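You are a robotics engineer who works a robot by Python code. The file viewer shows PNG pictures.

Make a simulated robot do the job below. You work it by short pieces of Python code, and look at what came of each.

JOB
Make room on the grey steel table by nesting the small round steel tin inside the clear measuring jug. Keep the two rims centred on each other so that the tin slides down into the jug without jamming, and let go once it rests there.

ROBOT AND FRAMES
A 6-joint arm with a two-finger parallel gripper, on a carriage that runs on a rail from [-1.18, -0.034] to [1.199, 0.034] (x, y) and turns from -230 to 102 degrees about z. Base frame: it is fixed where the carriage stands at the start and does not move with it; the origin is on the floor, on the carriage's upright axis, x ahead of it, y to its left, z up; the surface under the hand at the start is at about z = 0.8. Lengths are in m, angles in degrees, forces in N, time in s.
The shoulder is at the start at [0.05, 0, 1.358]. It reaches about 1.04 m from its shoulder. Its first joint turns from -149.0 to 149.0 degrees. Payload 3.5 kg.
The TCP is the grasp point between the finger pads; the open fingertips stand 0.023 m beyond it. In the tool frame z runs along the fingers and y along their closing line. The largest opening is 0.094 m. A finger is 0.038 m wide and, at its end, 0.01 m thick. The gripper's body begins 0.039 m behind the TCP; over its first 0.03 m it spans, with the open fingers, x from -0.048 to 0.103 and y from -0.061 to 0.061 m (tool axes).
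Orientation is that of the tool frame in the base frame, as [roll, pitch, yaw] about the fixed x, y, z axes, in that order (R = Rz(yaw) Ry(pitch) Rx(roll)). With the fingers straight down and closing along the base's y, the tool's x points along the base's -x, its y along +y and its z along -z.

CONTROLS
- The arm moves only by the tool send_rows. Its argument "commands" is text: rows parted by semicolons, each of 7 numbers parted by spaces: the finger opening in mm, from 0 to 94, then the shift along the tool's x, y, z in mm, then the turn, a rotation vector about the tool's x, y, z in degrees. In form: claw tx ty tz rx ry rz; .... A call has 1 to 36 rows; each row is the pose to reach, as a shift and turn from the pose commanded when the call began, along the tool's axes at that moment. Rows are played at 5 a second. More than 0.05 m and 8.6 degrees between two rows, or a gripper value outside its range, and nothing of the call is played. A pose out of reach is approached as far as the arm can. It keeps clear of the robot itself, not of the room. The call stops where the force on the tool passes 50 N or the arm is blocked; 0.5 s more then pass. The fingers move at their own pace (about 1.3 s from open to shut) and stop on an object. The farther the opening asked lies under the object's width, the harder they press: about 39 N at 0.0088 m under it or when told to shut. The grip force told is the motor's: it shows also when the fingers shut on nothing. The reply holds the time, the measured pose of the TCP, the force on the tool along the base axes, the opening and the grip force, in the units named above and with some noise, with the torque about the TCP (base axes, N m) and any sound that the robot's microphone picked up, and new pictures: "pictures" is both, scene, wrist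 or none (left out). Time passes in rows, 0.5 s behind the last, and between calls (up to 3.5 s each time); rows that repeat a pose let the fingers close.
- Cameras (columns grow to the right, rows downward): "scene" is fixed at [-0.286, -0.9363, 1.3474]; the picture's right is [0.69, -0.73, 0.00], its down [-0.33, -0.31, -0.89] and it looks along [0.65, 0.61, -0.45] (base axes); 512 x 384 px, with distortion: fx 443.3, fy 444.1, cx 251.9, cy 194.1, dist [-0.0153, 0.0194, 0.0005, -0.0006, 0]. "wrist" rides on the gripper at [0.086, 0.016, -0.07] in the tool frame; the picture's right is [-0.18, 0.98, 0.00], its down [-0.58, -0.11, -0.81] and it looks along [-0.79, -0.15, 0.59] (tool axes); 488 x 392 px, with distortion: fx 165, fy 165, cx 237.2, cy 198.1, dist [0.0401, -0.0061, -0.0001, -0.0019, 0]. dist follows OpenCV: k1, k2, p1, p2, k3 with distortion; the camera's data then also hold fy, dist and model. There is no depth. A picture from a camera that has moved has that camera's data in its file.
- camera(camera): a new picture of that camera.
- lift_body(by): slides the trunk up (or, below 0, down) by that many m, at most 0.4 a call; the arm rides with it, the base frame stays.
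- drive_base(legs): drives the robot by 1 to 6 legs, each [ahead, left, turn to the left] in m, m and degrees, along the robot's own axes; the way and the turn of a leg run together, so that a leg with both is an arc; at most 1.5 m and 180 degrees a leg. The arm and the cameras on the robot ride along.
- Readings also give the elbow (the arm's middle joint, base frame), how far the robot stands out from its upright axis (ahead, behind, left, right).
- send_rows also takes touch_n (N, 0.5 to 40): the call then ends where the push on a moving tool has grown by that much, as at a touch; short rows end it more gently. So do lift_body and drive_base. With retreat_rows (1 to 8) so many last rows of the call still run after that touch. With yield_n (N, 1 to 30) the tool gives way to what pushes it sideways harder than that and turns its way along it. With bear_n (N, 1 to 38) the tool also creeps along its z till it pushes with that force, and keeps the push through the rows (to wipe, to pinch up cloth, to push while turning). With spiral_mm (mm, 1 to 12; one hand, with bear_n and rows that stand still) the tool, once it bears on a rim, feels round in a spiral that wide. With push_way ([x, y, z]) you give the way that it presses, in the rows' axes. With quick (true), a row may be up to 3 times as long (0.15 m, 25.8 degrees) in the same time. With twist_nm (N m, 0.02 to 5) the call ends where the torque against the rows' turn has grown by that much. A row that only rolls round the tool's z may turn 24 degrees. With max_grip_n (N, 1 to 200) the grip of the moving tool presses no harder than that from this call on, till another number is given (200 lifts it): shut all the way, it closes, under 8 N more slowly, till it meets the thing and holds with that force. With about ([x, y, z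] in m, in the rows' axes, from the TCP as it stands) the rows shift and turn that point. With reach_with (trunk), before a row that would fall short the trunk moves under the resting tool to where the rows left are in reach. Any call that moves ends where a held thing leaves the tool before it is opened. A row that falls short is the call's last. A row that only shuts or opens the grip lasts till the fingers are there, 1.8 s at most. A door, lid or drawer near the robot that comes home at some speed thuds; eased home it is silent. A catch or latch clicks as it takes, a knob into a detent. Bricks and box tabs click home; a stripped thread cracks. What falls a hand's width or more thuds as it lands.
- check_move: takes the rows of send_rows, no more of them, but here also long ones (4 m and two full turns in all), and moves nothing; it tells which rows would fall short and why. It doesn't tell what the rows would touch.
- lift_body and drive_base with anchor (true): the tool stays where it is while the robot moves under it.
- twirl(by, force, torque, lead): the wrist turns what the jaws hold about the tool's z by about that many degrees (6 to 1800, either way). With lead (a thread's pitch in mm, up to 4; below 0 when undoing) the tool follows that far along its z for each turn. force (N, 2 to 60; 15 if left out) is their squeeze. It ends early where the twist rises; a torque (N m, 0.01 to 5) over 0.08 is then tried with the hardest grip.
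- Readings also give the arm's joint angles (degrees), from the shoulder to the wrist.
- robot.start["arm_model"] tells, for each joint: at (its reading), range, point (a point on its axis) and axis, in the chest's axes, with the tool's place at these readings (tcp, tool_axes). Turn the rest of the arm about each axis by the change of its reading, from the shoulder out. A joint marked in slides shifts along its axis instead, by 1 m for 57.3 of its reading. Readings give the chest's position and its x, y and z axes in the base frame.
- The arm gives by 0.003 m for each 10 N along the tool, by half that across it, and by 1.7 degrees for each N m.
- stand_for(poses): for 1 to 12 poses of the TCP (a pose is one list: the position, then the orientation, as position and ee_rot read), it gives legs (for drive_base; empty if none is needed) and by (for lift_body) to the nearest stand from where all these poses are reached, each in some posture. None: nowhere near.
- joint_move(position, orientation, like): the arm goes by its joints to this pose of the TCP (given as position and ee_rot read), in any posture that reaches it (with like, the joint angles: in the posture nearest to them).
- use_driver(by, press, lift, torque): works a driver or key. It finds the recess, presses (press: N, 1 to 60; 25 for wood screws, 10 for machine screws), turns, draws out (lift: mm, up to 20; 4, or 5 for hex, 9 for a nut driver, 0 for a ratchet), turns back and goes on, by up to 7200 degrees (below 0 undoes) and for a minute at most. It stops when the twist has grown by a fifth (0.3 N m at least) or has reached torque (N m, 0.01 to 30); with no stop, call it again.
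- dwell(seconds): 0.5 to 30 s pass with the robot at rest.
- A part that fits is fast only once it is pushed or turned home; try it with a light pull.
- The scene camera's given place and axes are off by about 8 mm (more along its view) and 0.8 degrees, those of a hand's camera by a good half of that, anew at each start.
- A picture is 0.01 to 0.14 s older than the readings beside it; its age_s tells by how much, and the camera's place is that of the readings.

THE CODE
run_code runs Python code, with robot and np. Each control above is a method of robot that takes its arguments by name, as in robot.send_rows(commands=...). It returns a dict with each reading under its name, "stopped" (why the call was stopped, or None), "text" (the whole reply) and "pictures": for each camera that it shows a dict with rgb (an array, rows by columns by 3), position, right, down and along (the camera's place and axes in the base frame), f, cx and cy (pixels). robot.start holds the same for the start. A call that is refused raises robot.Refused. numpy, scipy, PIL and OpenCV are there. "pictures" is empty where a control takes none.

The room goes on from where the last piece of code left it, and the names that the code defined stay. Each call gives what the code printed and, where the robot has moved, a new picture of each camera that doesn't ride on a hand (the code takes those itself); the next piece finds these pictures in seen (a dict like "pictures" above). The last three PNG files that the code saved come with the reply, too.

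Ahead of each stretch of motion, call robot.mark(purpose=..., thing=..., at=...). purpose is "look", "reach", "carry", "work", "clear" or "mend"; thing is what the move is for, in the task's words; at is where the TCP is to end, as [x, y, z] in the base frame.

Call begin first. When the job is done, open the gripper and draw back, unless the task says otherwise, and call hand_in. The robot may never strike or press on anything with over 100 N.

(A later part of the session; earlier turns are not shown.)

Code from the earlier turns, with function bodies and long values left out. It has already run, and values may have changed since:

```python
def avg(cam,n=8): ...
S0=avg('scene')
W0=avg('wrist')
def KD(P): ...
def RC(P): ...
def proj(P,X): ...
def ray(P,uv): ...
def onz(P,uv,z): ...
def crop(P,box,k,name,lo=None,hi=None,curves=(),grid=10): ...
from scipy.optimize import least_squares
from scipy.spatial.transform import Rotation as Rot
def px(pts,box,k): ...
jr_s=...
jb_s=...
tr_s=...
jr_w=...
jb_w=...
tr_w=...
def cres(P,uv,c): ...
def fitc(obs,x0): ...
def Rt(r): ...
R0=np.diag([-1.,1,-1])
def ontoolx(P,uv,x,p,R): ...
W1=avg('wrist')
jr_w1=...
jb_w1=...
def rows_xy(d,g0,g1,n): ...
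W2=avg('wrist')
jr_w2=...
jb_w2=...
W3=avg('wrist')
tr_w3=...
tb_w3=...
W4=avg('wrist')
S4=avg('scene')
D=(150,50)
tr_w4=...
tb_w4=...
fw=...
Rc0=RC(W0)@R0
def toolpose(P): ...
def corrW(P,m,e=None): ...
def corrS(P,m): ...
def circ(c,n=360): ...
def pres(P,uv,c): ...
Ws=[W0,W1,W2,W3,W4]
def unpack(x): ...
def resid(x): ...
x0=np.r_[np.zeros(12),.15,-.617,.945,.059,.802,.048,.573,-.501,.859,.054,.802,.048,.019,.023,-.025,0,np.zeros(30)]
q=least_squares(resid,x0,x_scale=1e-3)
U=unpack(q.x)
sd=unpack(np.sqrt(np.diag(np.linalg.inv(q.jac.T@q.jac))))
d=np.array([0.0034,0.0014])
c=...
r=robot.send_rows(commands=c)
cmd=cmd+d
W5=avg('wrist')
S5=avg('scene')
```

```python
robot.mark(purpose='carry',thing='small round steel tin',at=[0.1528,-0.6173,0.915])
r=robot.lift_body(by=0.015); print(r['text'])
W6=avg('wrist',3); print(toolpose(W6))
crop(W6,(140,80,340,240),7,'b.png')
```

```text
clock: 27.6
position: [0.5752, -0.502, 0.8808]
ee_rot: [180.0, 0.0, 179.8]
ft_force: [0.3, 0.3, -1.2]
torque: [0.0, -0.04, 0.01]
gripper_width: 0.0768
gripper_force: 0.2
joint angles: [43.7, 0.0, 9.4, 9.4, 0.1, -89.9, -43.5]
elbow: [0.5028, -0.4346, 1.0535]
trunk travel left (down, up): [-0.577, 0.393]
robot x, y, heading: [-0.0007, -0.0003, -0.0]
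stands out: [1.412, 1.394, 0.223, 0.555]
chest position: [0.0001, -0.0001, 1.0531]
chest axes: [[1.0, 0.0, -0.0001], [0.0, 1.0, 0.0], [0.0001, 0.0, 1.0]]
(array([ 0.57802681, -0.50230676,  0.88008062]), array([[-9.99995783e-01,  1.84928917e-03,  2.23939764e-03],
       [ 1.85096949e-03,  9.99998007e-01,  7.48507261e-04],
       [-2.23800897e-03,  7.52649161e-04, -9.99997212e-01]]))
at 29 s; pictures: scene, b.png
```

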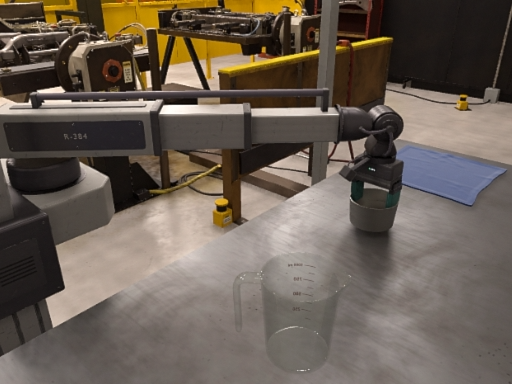

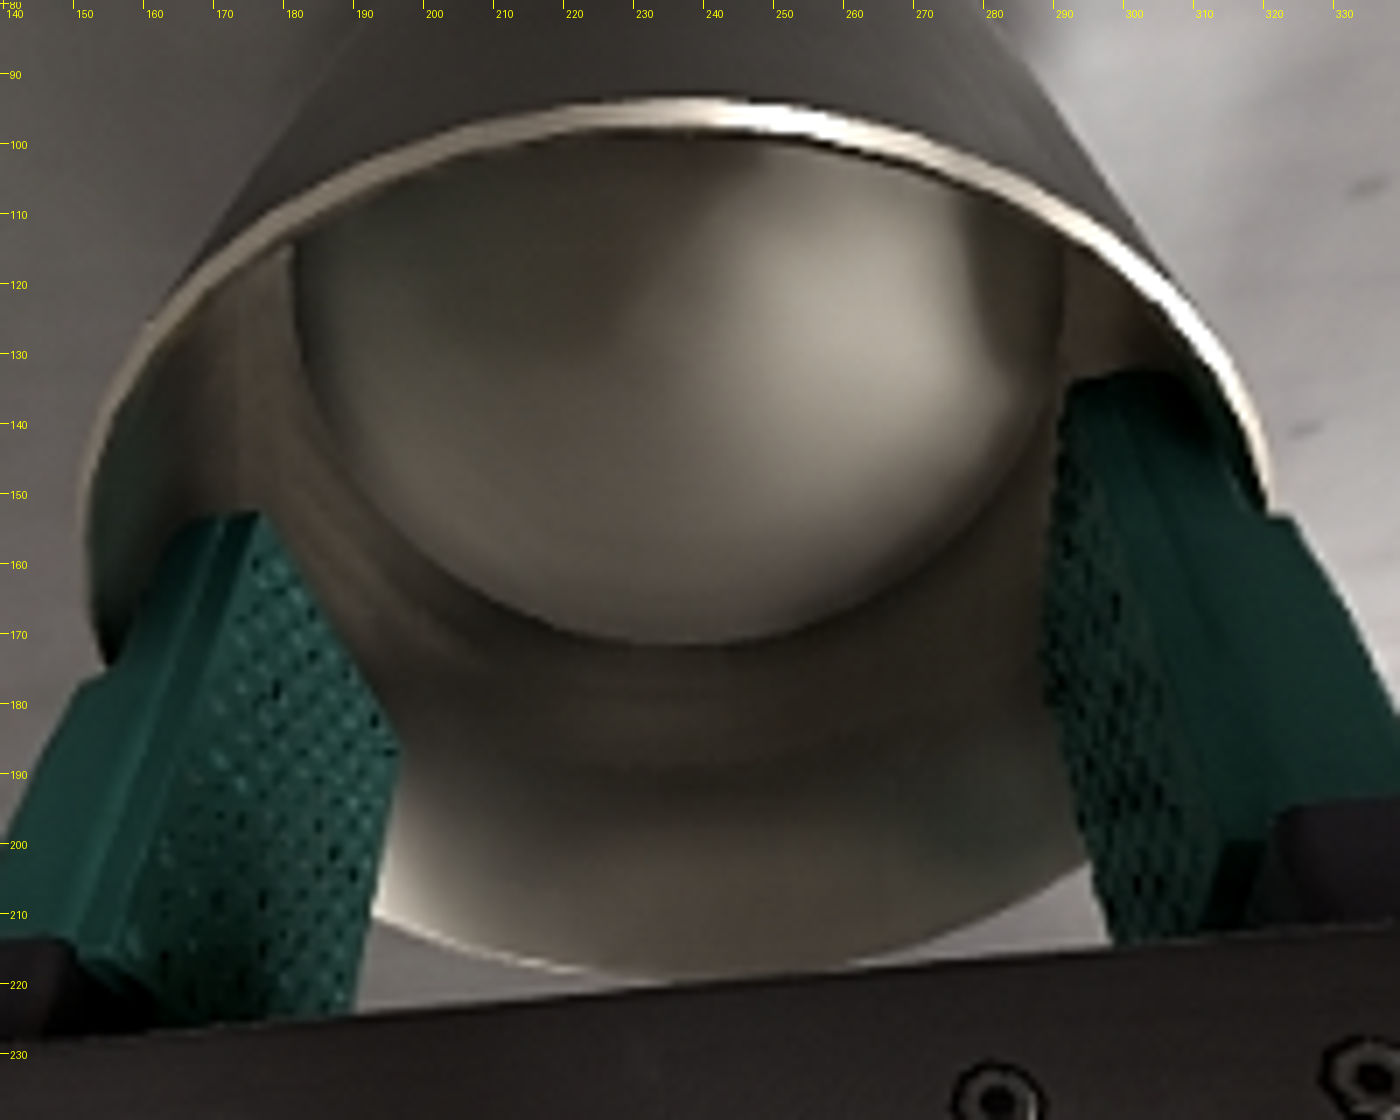

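```python
E=(140,80)
tr_w5=px([(84,540),(90,470),(112,402),(160,325),(230,255),(320,196),(430,150),(560,121),(690,112),(790,119),(900,146),(1000,187),(1100,248),(1170,308),(1225,378),(1255,445),(1267,495),(378,913),(470,946),(560,970),(700,981),(850,965),(970,927),(1070,872)],E,7)
tb_w5=px([(294,270),(303,360),(340,460),(410,550),(500,610),(600,640),(700,645),(800,628),(900,575),(1062,260)],E,7)
Q=corrW(W6,U['m']); p,R=toolpose(W6)
for uv,rr,z0 in ((tr_w5,U['tr'][3],p[2]-.006),(tb_w5,U['tb'][3],p[2]-.064)):
    f=least_squares(lambda c:pres(Q,uv,[*c,rr]),[p[0],p[1],z0],x_scale=1e-3); print(((f.x-p)*1000).round(1),np.std(f.fun))
r=robot.lift_body(by=0.158); print(r['text'])
if not r['stopped'] and abs(r['gripper_width']-.0768)<.001:
    d=np.array([0.1528,-0.6173])-np.array([0.5760,-0.5018])
    c=rows_xy(d,84,84,16); ck=robot.check_move(commands=c)['text']; print(ck)
    if 'every row' in ck:
        r=robot.send_rows(commands=c); print(r['text'])
W7=avg('wrist',4); S7=avg('scene',2); print(toolpose(W7))
crop(W7,(130,0,350,240),6,'b.png')
crop(S7,(220,170,370,384),6,'c.png')
```

```text
[ 1.3 -0.4 -6.8] 0.3521007510710964
[  2.3  -0.8 -65.8] 0.40467528062531766
clock: 33.1
position: [0.5761, -0.5018, 1.0387]
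ee_rot: [180.0, 0.0, 179.8]
ft_force: [-0.6, 0.1, -1.0]
torque: [0.01, 0.04, 0.0]
gripper_width: 0.0768
gripper_force: 0.0
joint angles: [43.7, 0.0, 9.4, 9.4, 0.1, -89.9, -43.5]
elbow: [0.503, -0.4324, 1.212]
trunk travel left (down, up): [-0.735, 0.235]
robot x, y, heading: [-0.0007, -0.0003, -0.0]
stands out: [1.412, 1.393, 0.223, 0.555]
chest position: [0.0002, 0.0015, 1.211]
chest axes: [[1.0, 0.0, 0.0], [0.0, 1.0, 0.0], [0.0, 0.0, 1.0]]
every row is in reach
clock: 37.1
position: [0.151, -0.6177, 1.0387]
ee_rot: [180.0, 0.1, 179.8]
ft_force: [0.1, 0.0, -0.8]
torque: [-0.01, 0.01, 0.01]
gripper_width: 0.0768
gripper_force: 0.0
joint angles: [80.7, 0.0, 6.5, 6.5, 0.2, -90.0, -80.5]
elbow: [0.1323, -0.5188, 1.2087]
joints allow a turn about the tool's z of: [250.0, -90.0]
trunk travel left (down, up): [-0.735, 0.235]
robot x, y, heading: [-0.0007, -0.0003, -0.0]
stands out: [1.412, 1.394, 0.223, 0.67]
chest position: [-0.0002, -0.0001, 1.2104]
chest axes: [[1.0, 0.0, 0.0001], [0.0, 1.0, 0.0001], [-0.0001, -0.0001, 1.0]]
(array([ 0.15203645, -0.61640071,  1.03729899]), array([[-0.99999621,  0.00104211,  0.00254931],
       [ 0.00104536,  0.99999864,  0.0012738 ],
       [-0.00254798,  0.00127646, -0.99999594]]))
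at 40 s; pictures: scene, b.png, c.png
```

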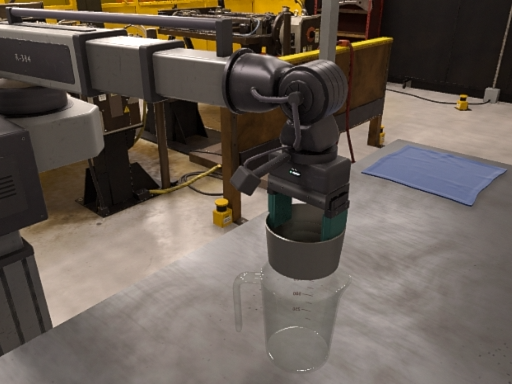

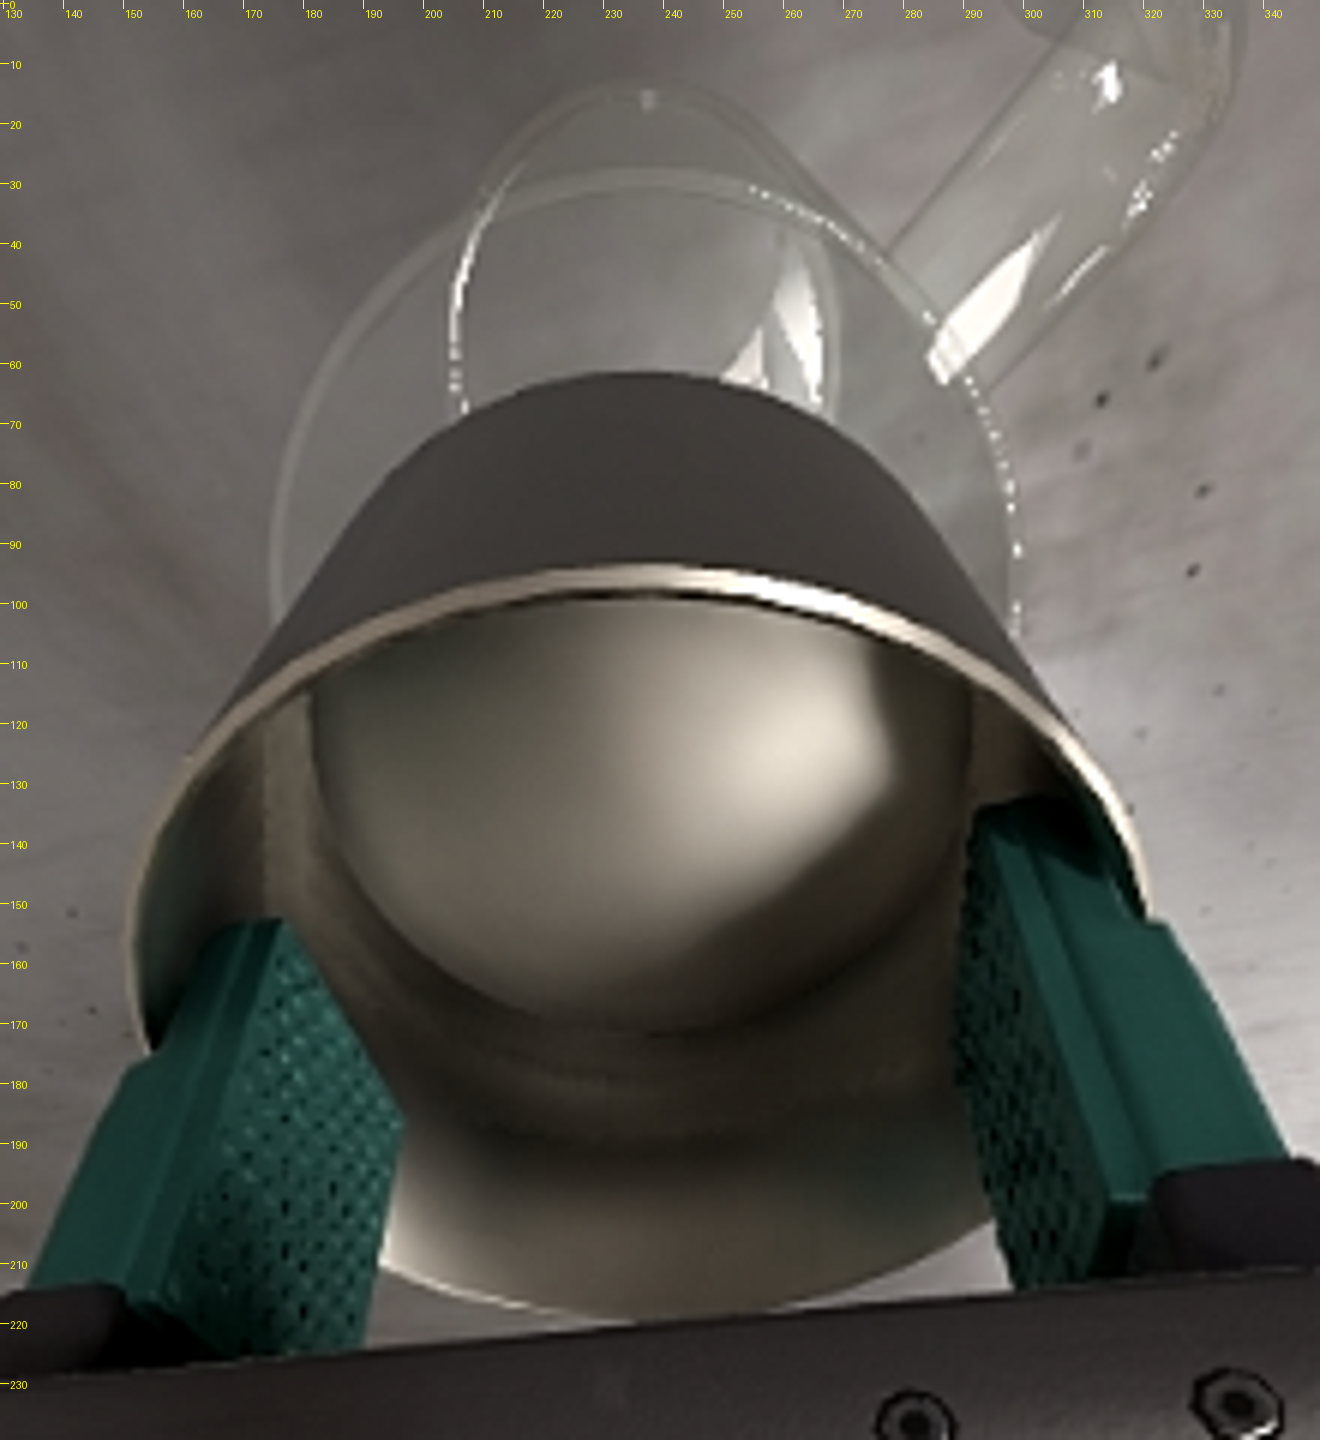

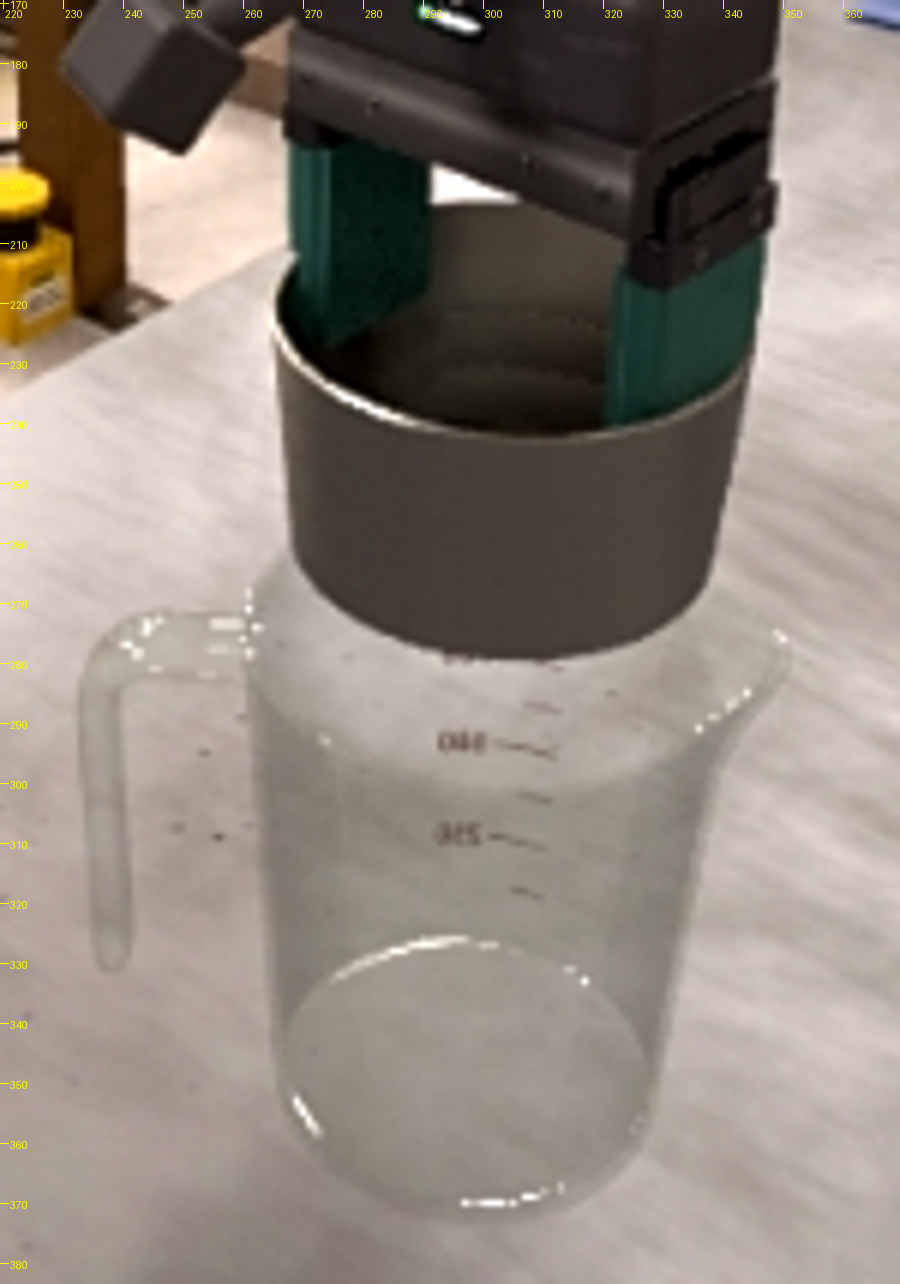

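```python
F=(130,0)
jr_w7=px([(278,610),(276,540),(290,455),(330,360),(390,280),(460,222),(550,188),(650,177),(755,190),(810,215),(850,240),(928,316),(968,381),(996,436),(1010,490),(1018,550),(1016,608)],F,6)
jb_w7=px([(465,407),(455,380),(455,335),(460,290),(472,250),(490,210),(648,98)],F,6)
Q=corrW(W7,U['m']); p,R=toolpose(W7)
for nm,uv,rr,z0 in (('tin rim',tr_w5,U['tr'][3],p[2]-.006),('tin floor',tb_w5,U['tb'][3],p[2]-.064),('jug rim',jr_w7,U['jr'][3],.944)):
    f=least_squares(lambda c:pres(Q,uv,[*c,rr]),[p[0],p[1],z0],x_scale=1e-3); print(nm,f.x.round(4),((f.x-p)*1000).round(1),np.std(f.fun))
f=least_squares(lambda c:pres(Q,jr_w7,[c[0],c[1],.9436,c[2]]),[p[0],p[1],.059],x_scale=1e-3); print(f.x,np.std(f.fun))
Sc=corrS(S0,U['s'])
tr_s7=px([(277,310),(281,345),(310,382),(350,403),(400,421),(470,433),(550,436),(630,428),(700,407),(742,375),(288,268),(470,203)],(220,170),6)
f=least_squares(lambda c:pres(Sc,tr_s7,[c[0],c[1],1.0315,c[2]]),[p[0],p[1],.055],x_scale=1e-3); print('scene tin',f.x,np.std(f.fun))
f=least_squares(lambda c:pres(Sc,jr_s,[c[0],c[1],.9436,c[2]]),[p[0],p[1],.055],x_scale=1e-3); print('scene jug',f.x,np.std(f.fun))
```

```text
tin rim [ 0.1533 -0.6168  1.0305] [ 1.3 -0.4 -6.8] 0.36101157030104586
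tin floor [ 0.1544 -0.6172  0.9715] [  2.3  -0.8 -65.8] 0.400112599334649
jug rim [ 0.1523 -0.6158  0.9414] [  0.2   0.6 -95.9] 0.28169842057945826
[ 0.15116379 -0.61559165  0.05836067] 0.28169842057431643
scene tin [ 0.15609889 -0.61831701  0.05528503] 0.46006826508411225
scene jug [ 0.15329819 -0.61751195  0.0599715 ] 0.22160191732799606
at 40 s; pictures: none, as the robot has not moved
```

```python
r=robot.lift_body(by=-0.070,touch_n=3); print(r['text'])
W8=avg('wrist',3); S8=avg('scene',2); print(toolpose(W8))
crop(W8,(130,40,350,240),6,'b.png')
crop(S8,(220,210,370,384),7,'c.png')
```

```text
clock: 46.4
position: [0.1529, -0.618, 0.9687]
ee_rot: [180.0, 0.0, 179.8]
ft_force: [0.4, 0.3, -1.8]
torque: [0.02, -0.02, -0.04]
gripper_width: 0.0768
gripper_force: 0.0
joint angles: [80.6, 0.0, 6.5, 6.5, 0.1, -90.0, -80.4]
elbow: [0.135, -0.5194, 1.1409]
trunk travel left (down, up): [-0.665, 0.305]
robot x, y, heading: [-0.0007, -0.0003, -0.0]
stands out: [1.412, 1.394, 0.223, 0.671]
chest position: [-0.0019, -0.0008, 1.1403]
chest axes: [[1.0, 0.0, 0.0], [0.0, 1.0, 0.0001], [0.0, -0.0001, 1.0]]
(array([ 0.15235602, -0.61789192,  0.96756743]), array([[-9.99997164e-01,  4.58014237e-04,  2.33698160e-03],
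       [ 4.62950748e-04,  9.99997662e-01,  2.11224094e-03],
       [-2.33600870e-03,  2.11331686e-03, -9.99995038e-01]]))
at 48 s; pictures: scene, b.png, c.png
```

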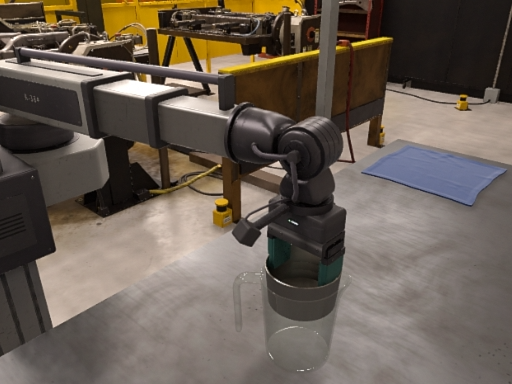

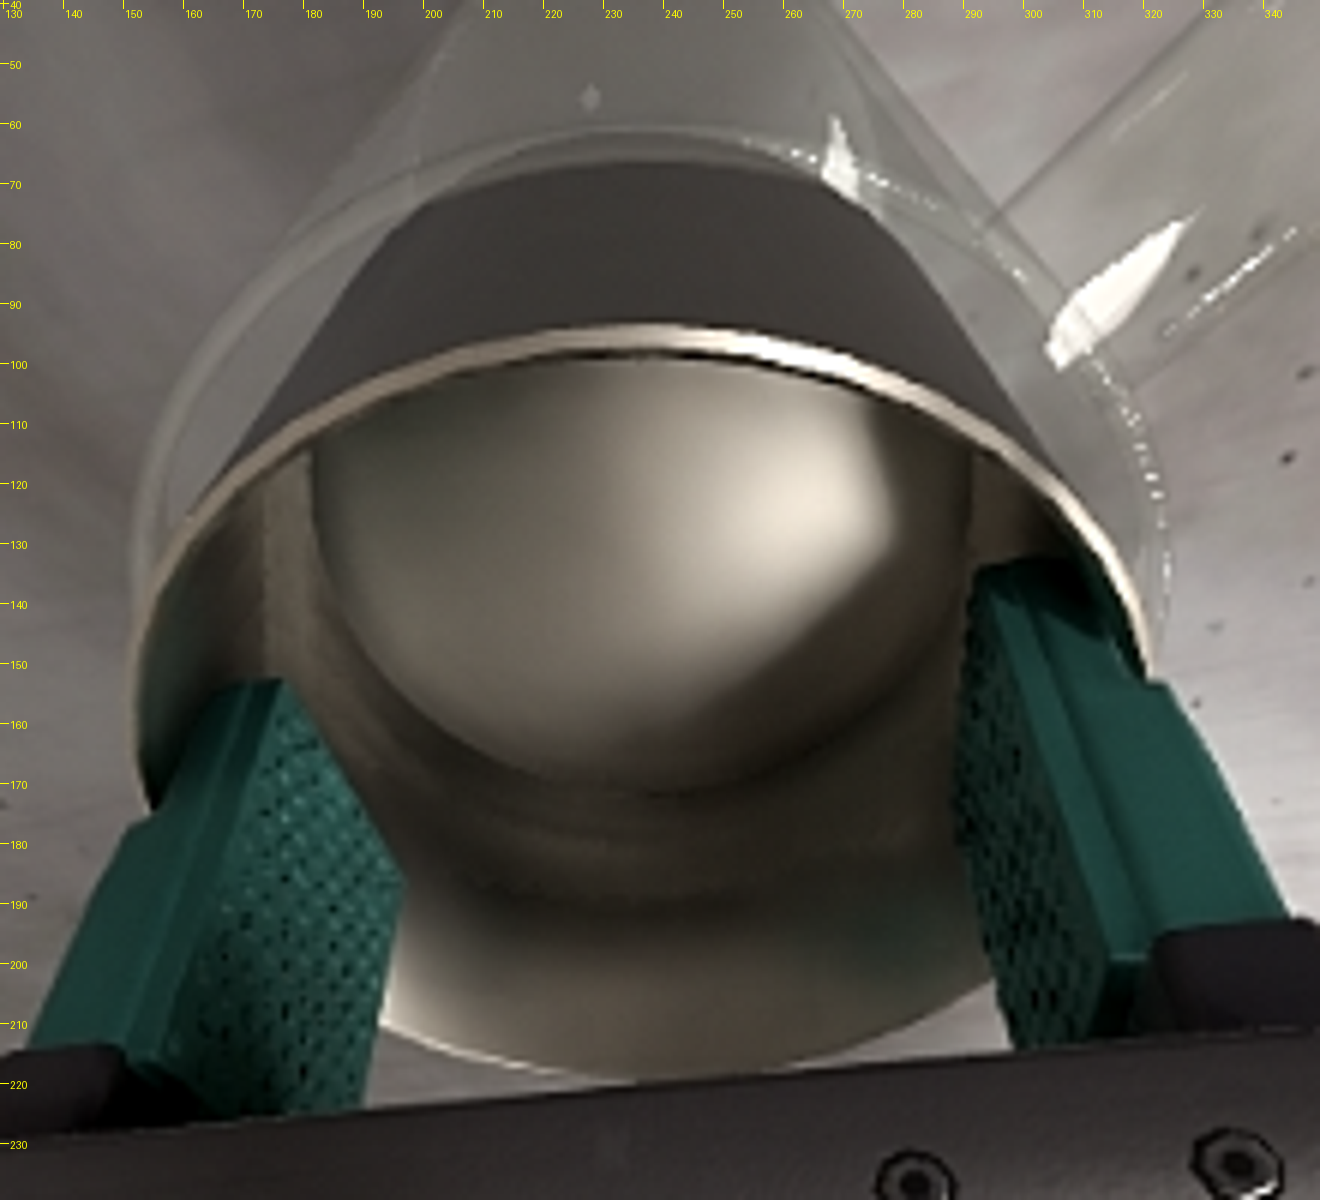

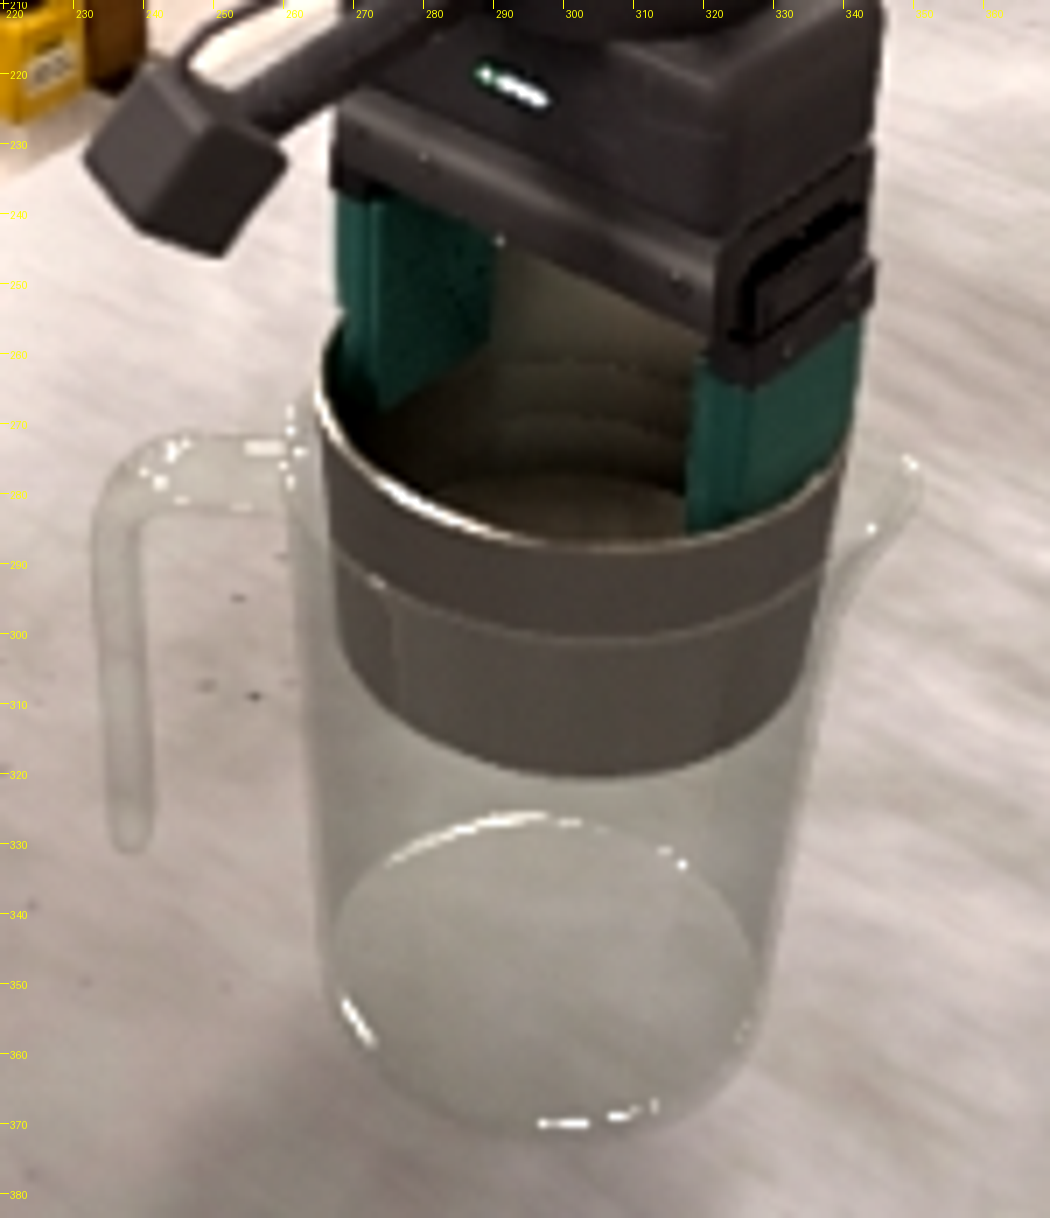

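```python
G=(130,40)
jr_w8=px([(141,570),(146,500),(175,405),(230,320),(300,254),(380,205),(480,166),(570,148),(650,143),(740,148),(880,187),(960,233),(1020,281),(1095,366),(1130,425),(1153,495),(1161,570),(1157,635)],G,6)
Q=corrW(W8,U['m']); p,R=toolpose(W8)
for nm,uv,rr,z0 in (('tin rim',tr_w5,U['tr'][3],p[2]-.006),('jug rim',jr_w8,U['jr'][3],.944),('jug rim',jr_w8,.0585,.944)):
    f=least_squares(lambda c:pres(Q,uv,[*c,rr]),[p[0],p[1],z0],x_scale=1e-3); print(nm,f.x.round(4),((f.x-p)*1000).round(1),np.std(f.fun))
H=(220,210)
tr_s8=px([(319,385),(328,425),(360,465),(400,494),(450,520),(500,538),(570,548),(640,547),(710,536),(780,508),(830,468),(338,318)],H,7)
jr_s8=px([(335,552),(377,583),(440,612),(510,635),(590,643),(670,637),(750,613),(290,425),(290,480)],H,7)
for z in (.960,.962,.964):
    f=least_squares(lambda c:pres(Sc,tr_s8,[c[0],c[1],z,c[2]]),[p[0],p[1],.055],x_scale=1e-3); print('scene tin',z,f.x,np.std(f.fun))
f=least_squares(lambda c:pres(Sc,np.r_[jr_s,jr_s8],[c[0],c[1],.9436,c[2]]),[p[0],p[1],.055],x_scale=1e-3); print('scene jug',f.x,np.std(f.fun))
```

```text
tin rim [ 0.1537 -0.6183  0.9607] [ 1.3 -0.4 -6.8] 0.3723706139697928
jug rim [ 0.1525 -0.6171  0.9425] [  0.1   0.8 -25.1] 0.37684750649693427
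jug rim [ 0.1516 -0.6169  0.9435] [ -0.8   1.  -24.1] 0.37684750628988084
scene tin 0.96 [ 0.15663294 -0.61766133  0.05530723] 0.16212525972388955
scene tin 0.962 [ 0.15431786 -0.61935747  0.05501285] 0.1621252588693241
scene tin 0.964 [ 0.15200277 -0.6210536   0.05471847] 0.16212525991867527
scene jug [ 0.15347955 -0.61787249  0.06010717] 0.23448609518101077
at 48 s; pictures: none, as the robot has not moved
```

```python
robot.mark(purpose='carry',thing='small round steel tin',at=[0.151,-0.6165,0.915])
r=robot.send_rows(commands="84 1.6 1.3 0 0 0 0"); print(r['text'])
r=robot.lift_body(by=-0.061,touch_n=2.5); print(r['text'])
W9=avg('wrist',3); S9=avg('scene',2); print(toolpose(W9))
crop(W9,(80,60,400,260),5,'b.png')
crop(S9,(220,210,370,384),7,'c.png')
```

```text
clock: 49.4
position: [0.1504, -0.6154, 0.9693]
ee_rot: [180.0, 0.1, 179.8]
ft_force: [-0.5, -0.1, -0.8]
torque: [0.01, -0.02, 0.0]
gripper_width: 0.0768
gripper_force: 0.1
joint angles: [80.8, 0.0, 6.4, 6.4, 0.1, -90.0, -80.6]
elbow: [0.1344, -0.5175, 1.1419]
joints allow a turn about the tool's z of: [250.0, -90.0]
trunk travel left (down, up): [-0.665, 0.305]
robot x, y, heading: [-0.0007, -0.0003, -0.0]
stands out: [1.412, 1.394, 0.223, 0.668]
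chest position: [-0.0019, -0.0008, 1.1404]
chest axes: [[1.0, 0.0, 0.0], [0.0, 1.0, 0.0001], [0.0, -0.0001, 1.0]]
clock: 52.1
position: [0.1512, -0.6148, 0.9464]
ee_rot: [179.9, 0.0, 179.8]
ft_force: [0.1, -0.6, -2.6]
torque: [-0.06, 0.01, 0.0]
gripper_width: 0.0764
gripper_force: 0.0
joint angles: [80.8, 0.0, 6.4, 6.4, 0.2, -90.1, -80.6]
elbow: [0.1323, -0.5173, 1.1184]
trunk travel left (down, up): [-0.643, 0.327]
robot x, y, heading: [-0.0007, -0.0003, -0.0]
stands out: [1.412, 1.393, 0.223, 0.668]
chest position: [-0.0001, -0.0002, 1.1171]
chest axes: [[1.0, 0.0, 0.0001], [0.0, 1.0, -0.0002], [-0.0001, 0.0002, 1.0]]
stopped: the force on the tool changed by as much as was asked; the commanded pose is now the measured one
(array([ 0.15157218, -0.61603453,  0.94458961]), array([[-9.99990207e-01,  3.08195919e-03,  3.17618417e-03],
       [ 3.07880465e-03,  9.99994763e-01, -9.97597025e-04],
       [-3.17924209e-03, -9.87808405e-04, -9.99994458e-01]]))
at 54 s; pictures: scene, b.png, c.png
```

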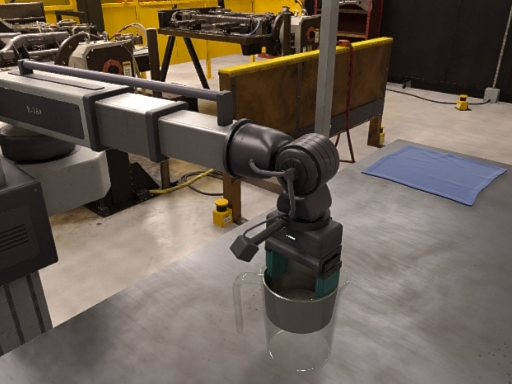

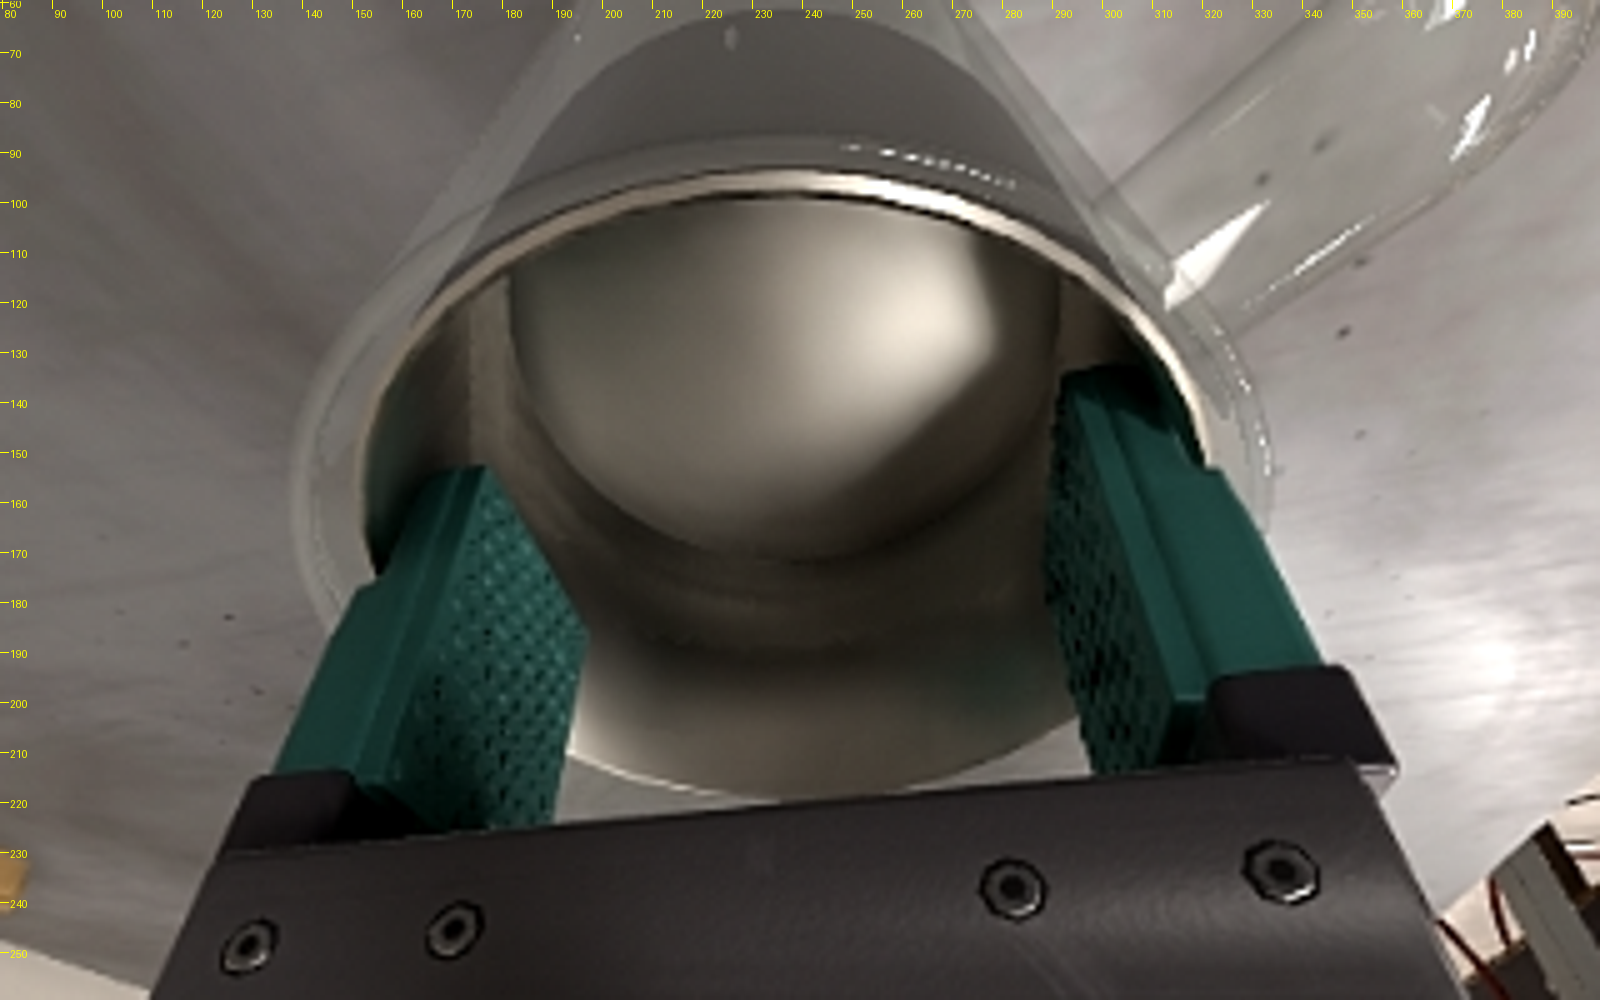

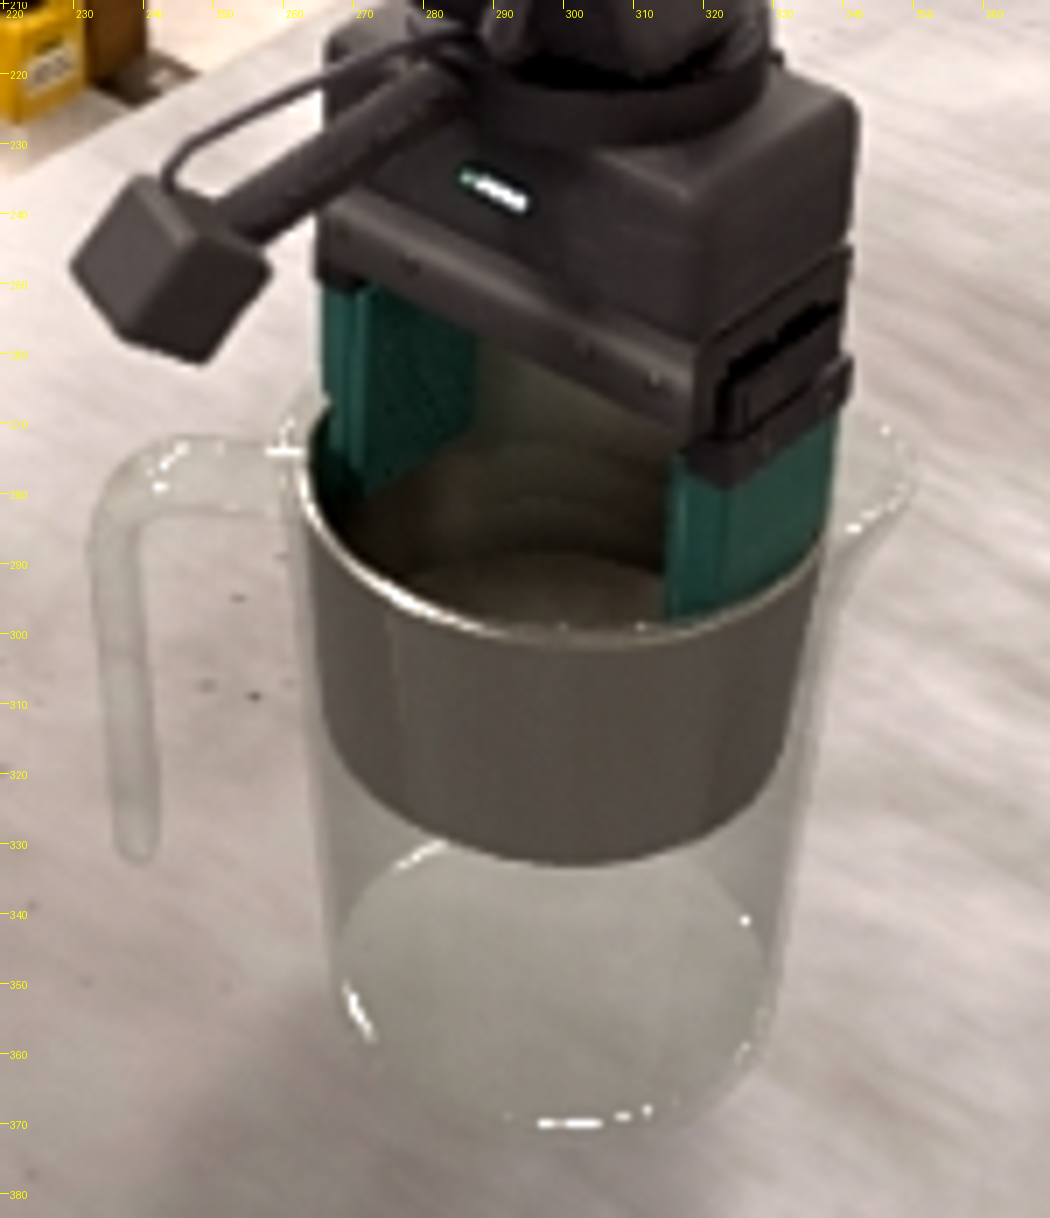

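```python
r=robot.dwell(seconds=1.0); print(r['text'])
crop(S8,(225,255,360,380),9,'a.png',lo=60,hi=170)
crop(S9,(225,255,360,380),9,'b.png',lo=60,hi=170)
I=(80,60)
jr_w9=px([(325,615),(303,550),(299,480),(318,400),(370,315),(440,245),(520,197),(620,166),(720,151),(800,149),(900,157),(1000,185),(1090,225),(1220,335),(1246,388),(1262,445),(1266,500)],I,5)
Q=corrW(W9,U['m']); p,R=toolpose(W9)
for nm,uv,rr,z0 in (('tin rim',tr_w5,U['tr'][3],p[2]-.006),('jug rim',jr_w9,U['jr'][3],.944),('jug rim',jr_w9,.0585,.944)):
    f=least_squares(lambda c:pres(Q,uv,[*c,rr]),[p[0],p[1],z0],x_scale=1e-3); print(nm,f.x.round(4),((f.x-p)*1000).round(1),np.std(f.fun))
crop(W9,(120,50,360,235),6,'c.png',curves=[(tr_w5,'red'),(tb_w5,'red'),(jr_w9,'cyan')])
```

```text
clock: 57.1
position: [0.1513, -0.6152, 0.9463]
ee_rot: [179.9, 0.1, 179.8]
ft_force: [0.0, 0.9, -1.7]
mean force: [0.17, -0.11, -1.83]
torque: [-0.01, 0.01, 0.0]
gripper_width: 0.0768
gripper_force: 0.1
joint angles: [80.8, 0.0, 6.4, 6.4, 0.2, -90.0, -80.6]
elbow: [0.1323, -0.5173, 1.1184]
trunk travel left (down, up): [-0.643, 0.327]
robot x, y, heading: [-0.0007, -0.0003, -0.0]
stands out: [1.412, 1.394, 0.223, 0.669]
chest position: [-0.0, -0.0006, 1.1173]
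chest axes: [[1.0, 0.0, 0.0], [0.0, 1.0, 0.0001], [0.0, -0.0001, 1.0]]
tin rim [ 0.1529 -0.6164  0.9378] [ 1.3 -0.4 -6.8] 0.3333624071079786
jug rim [ 0.1528 -0.6163  0.9434] [ 1.3 -0.3 -1.2] 0.531349564178071
jug rim [ 0.1519 -0.6161  0.9442] [ 0.3 -0.1 -0.4] 0.5313495625992349
at 57 s; pictures: scene, a.png, b.png, c.png
```

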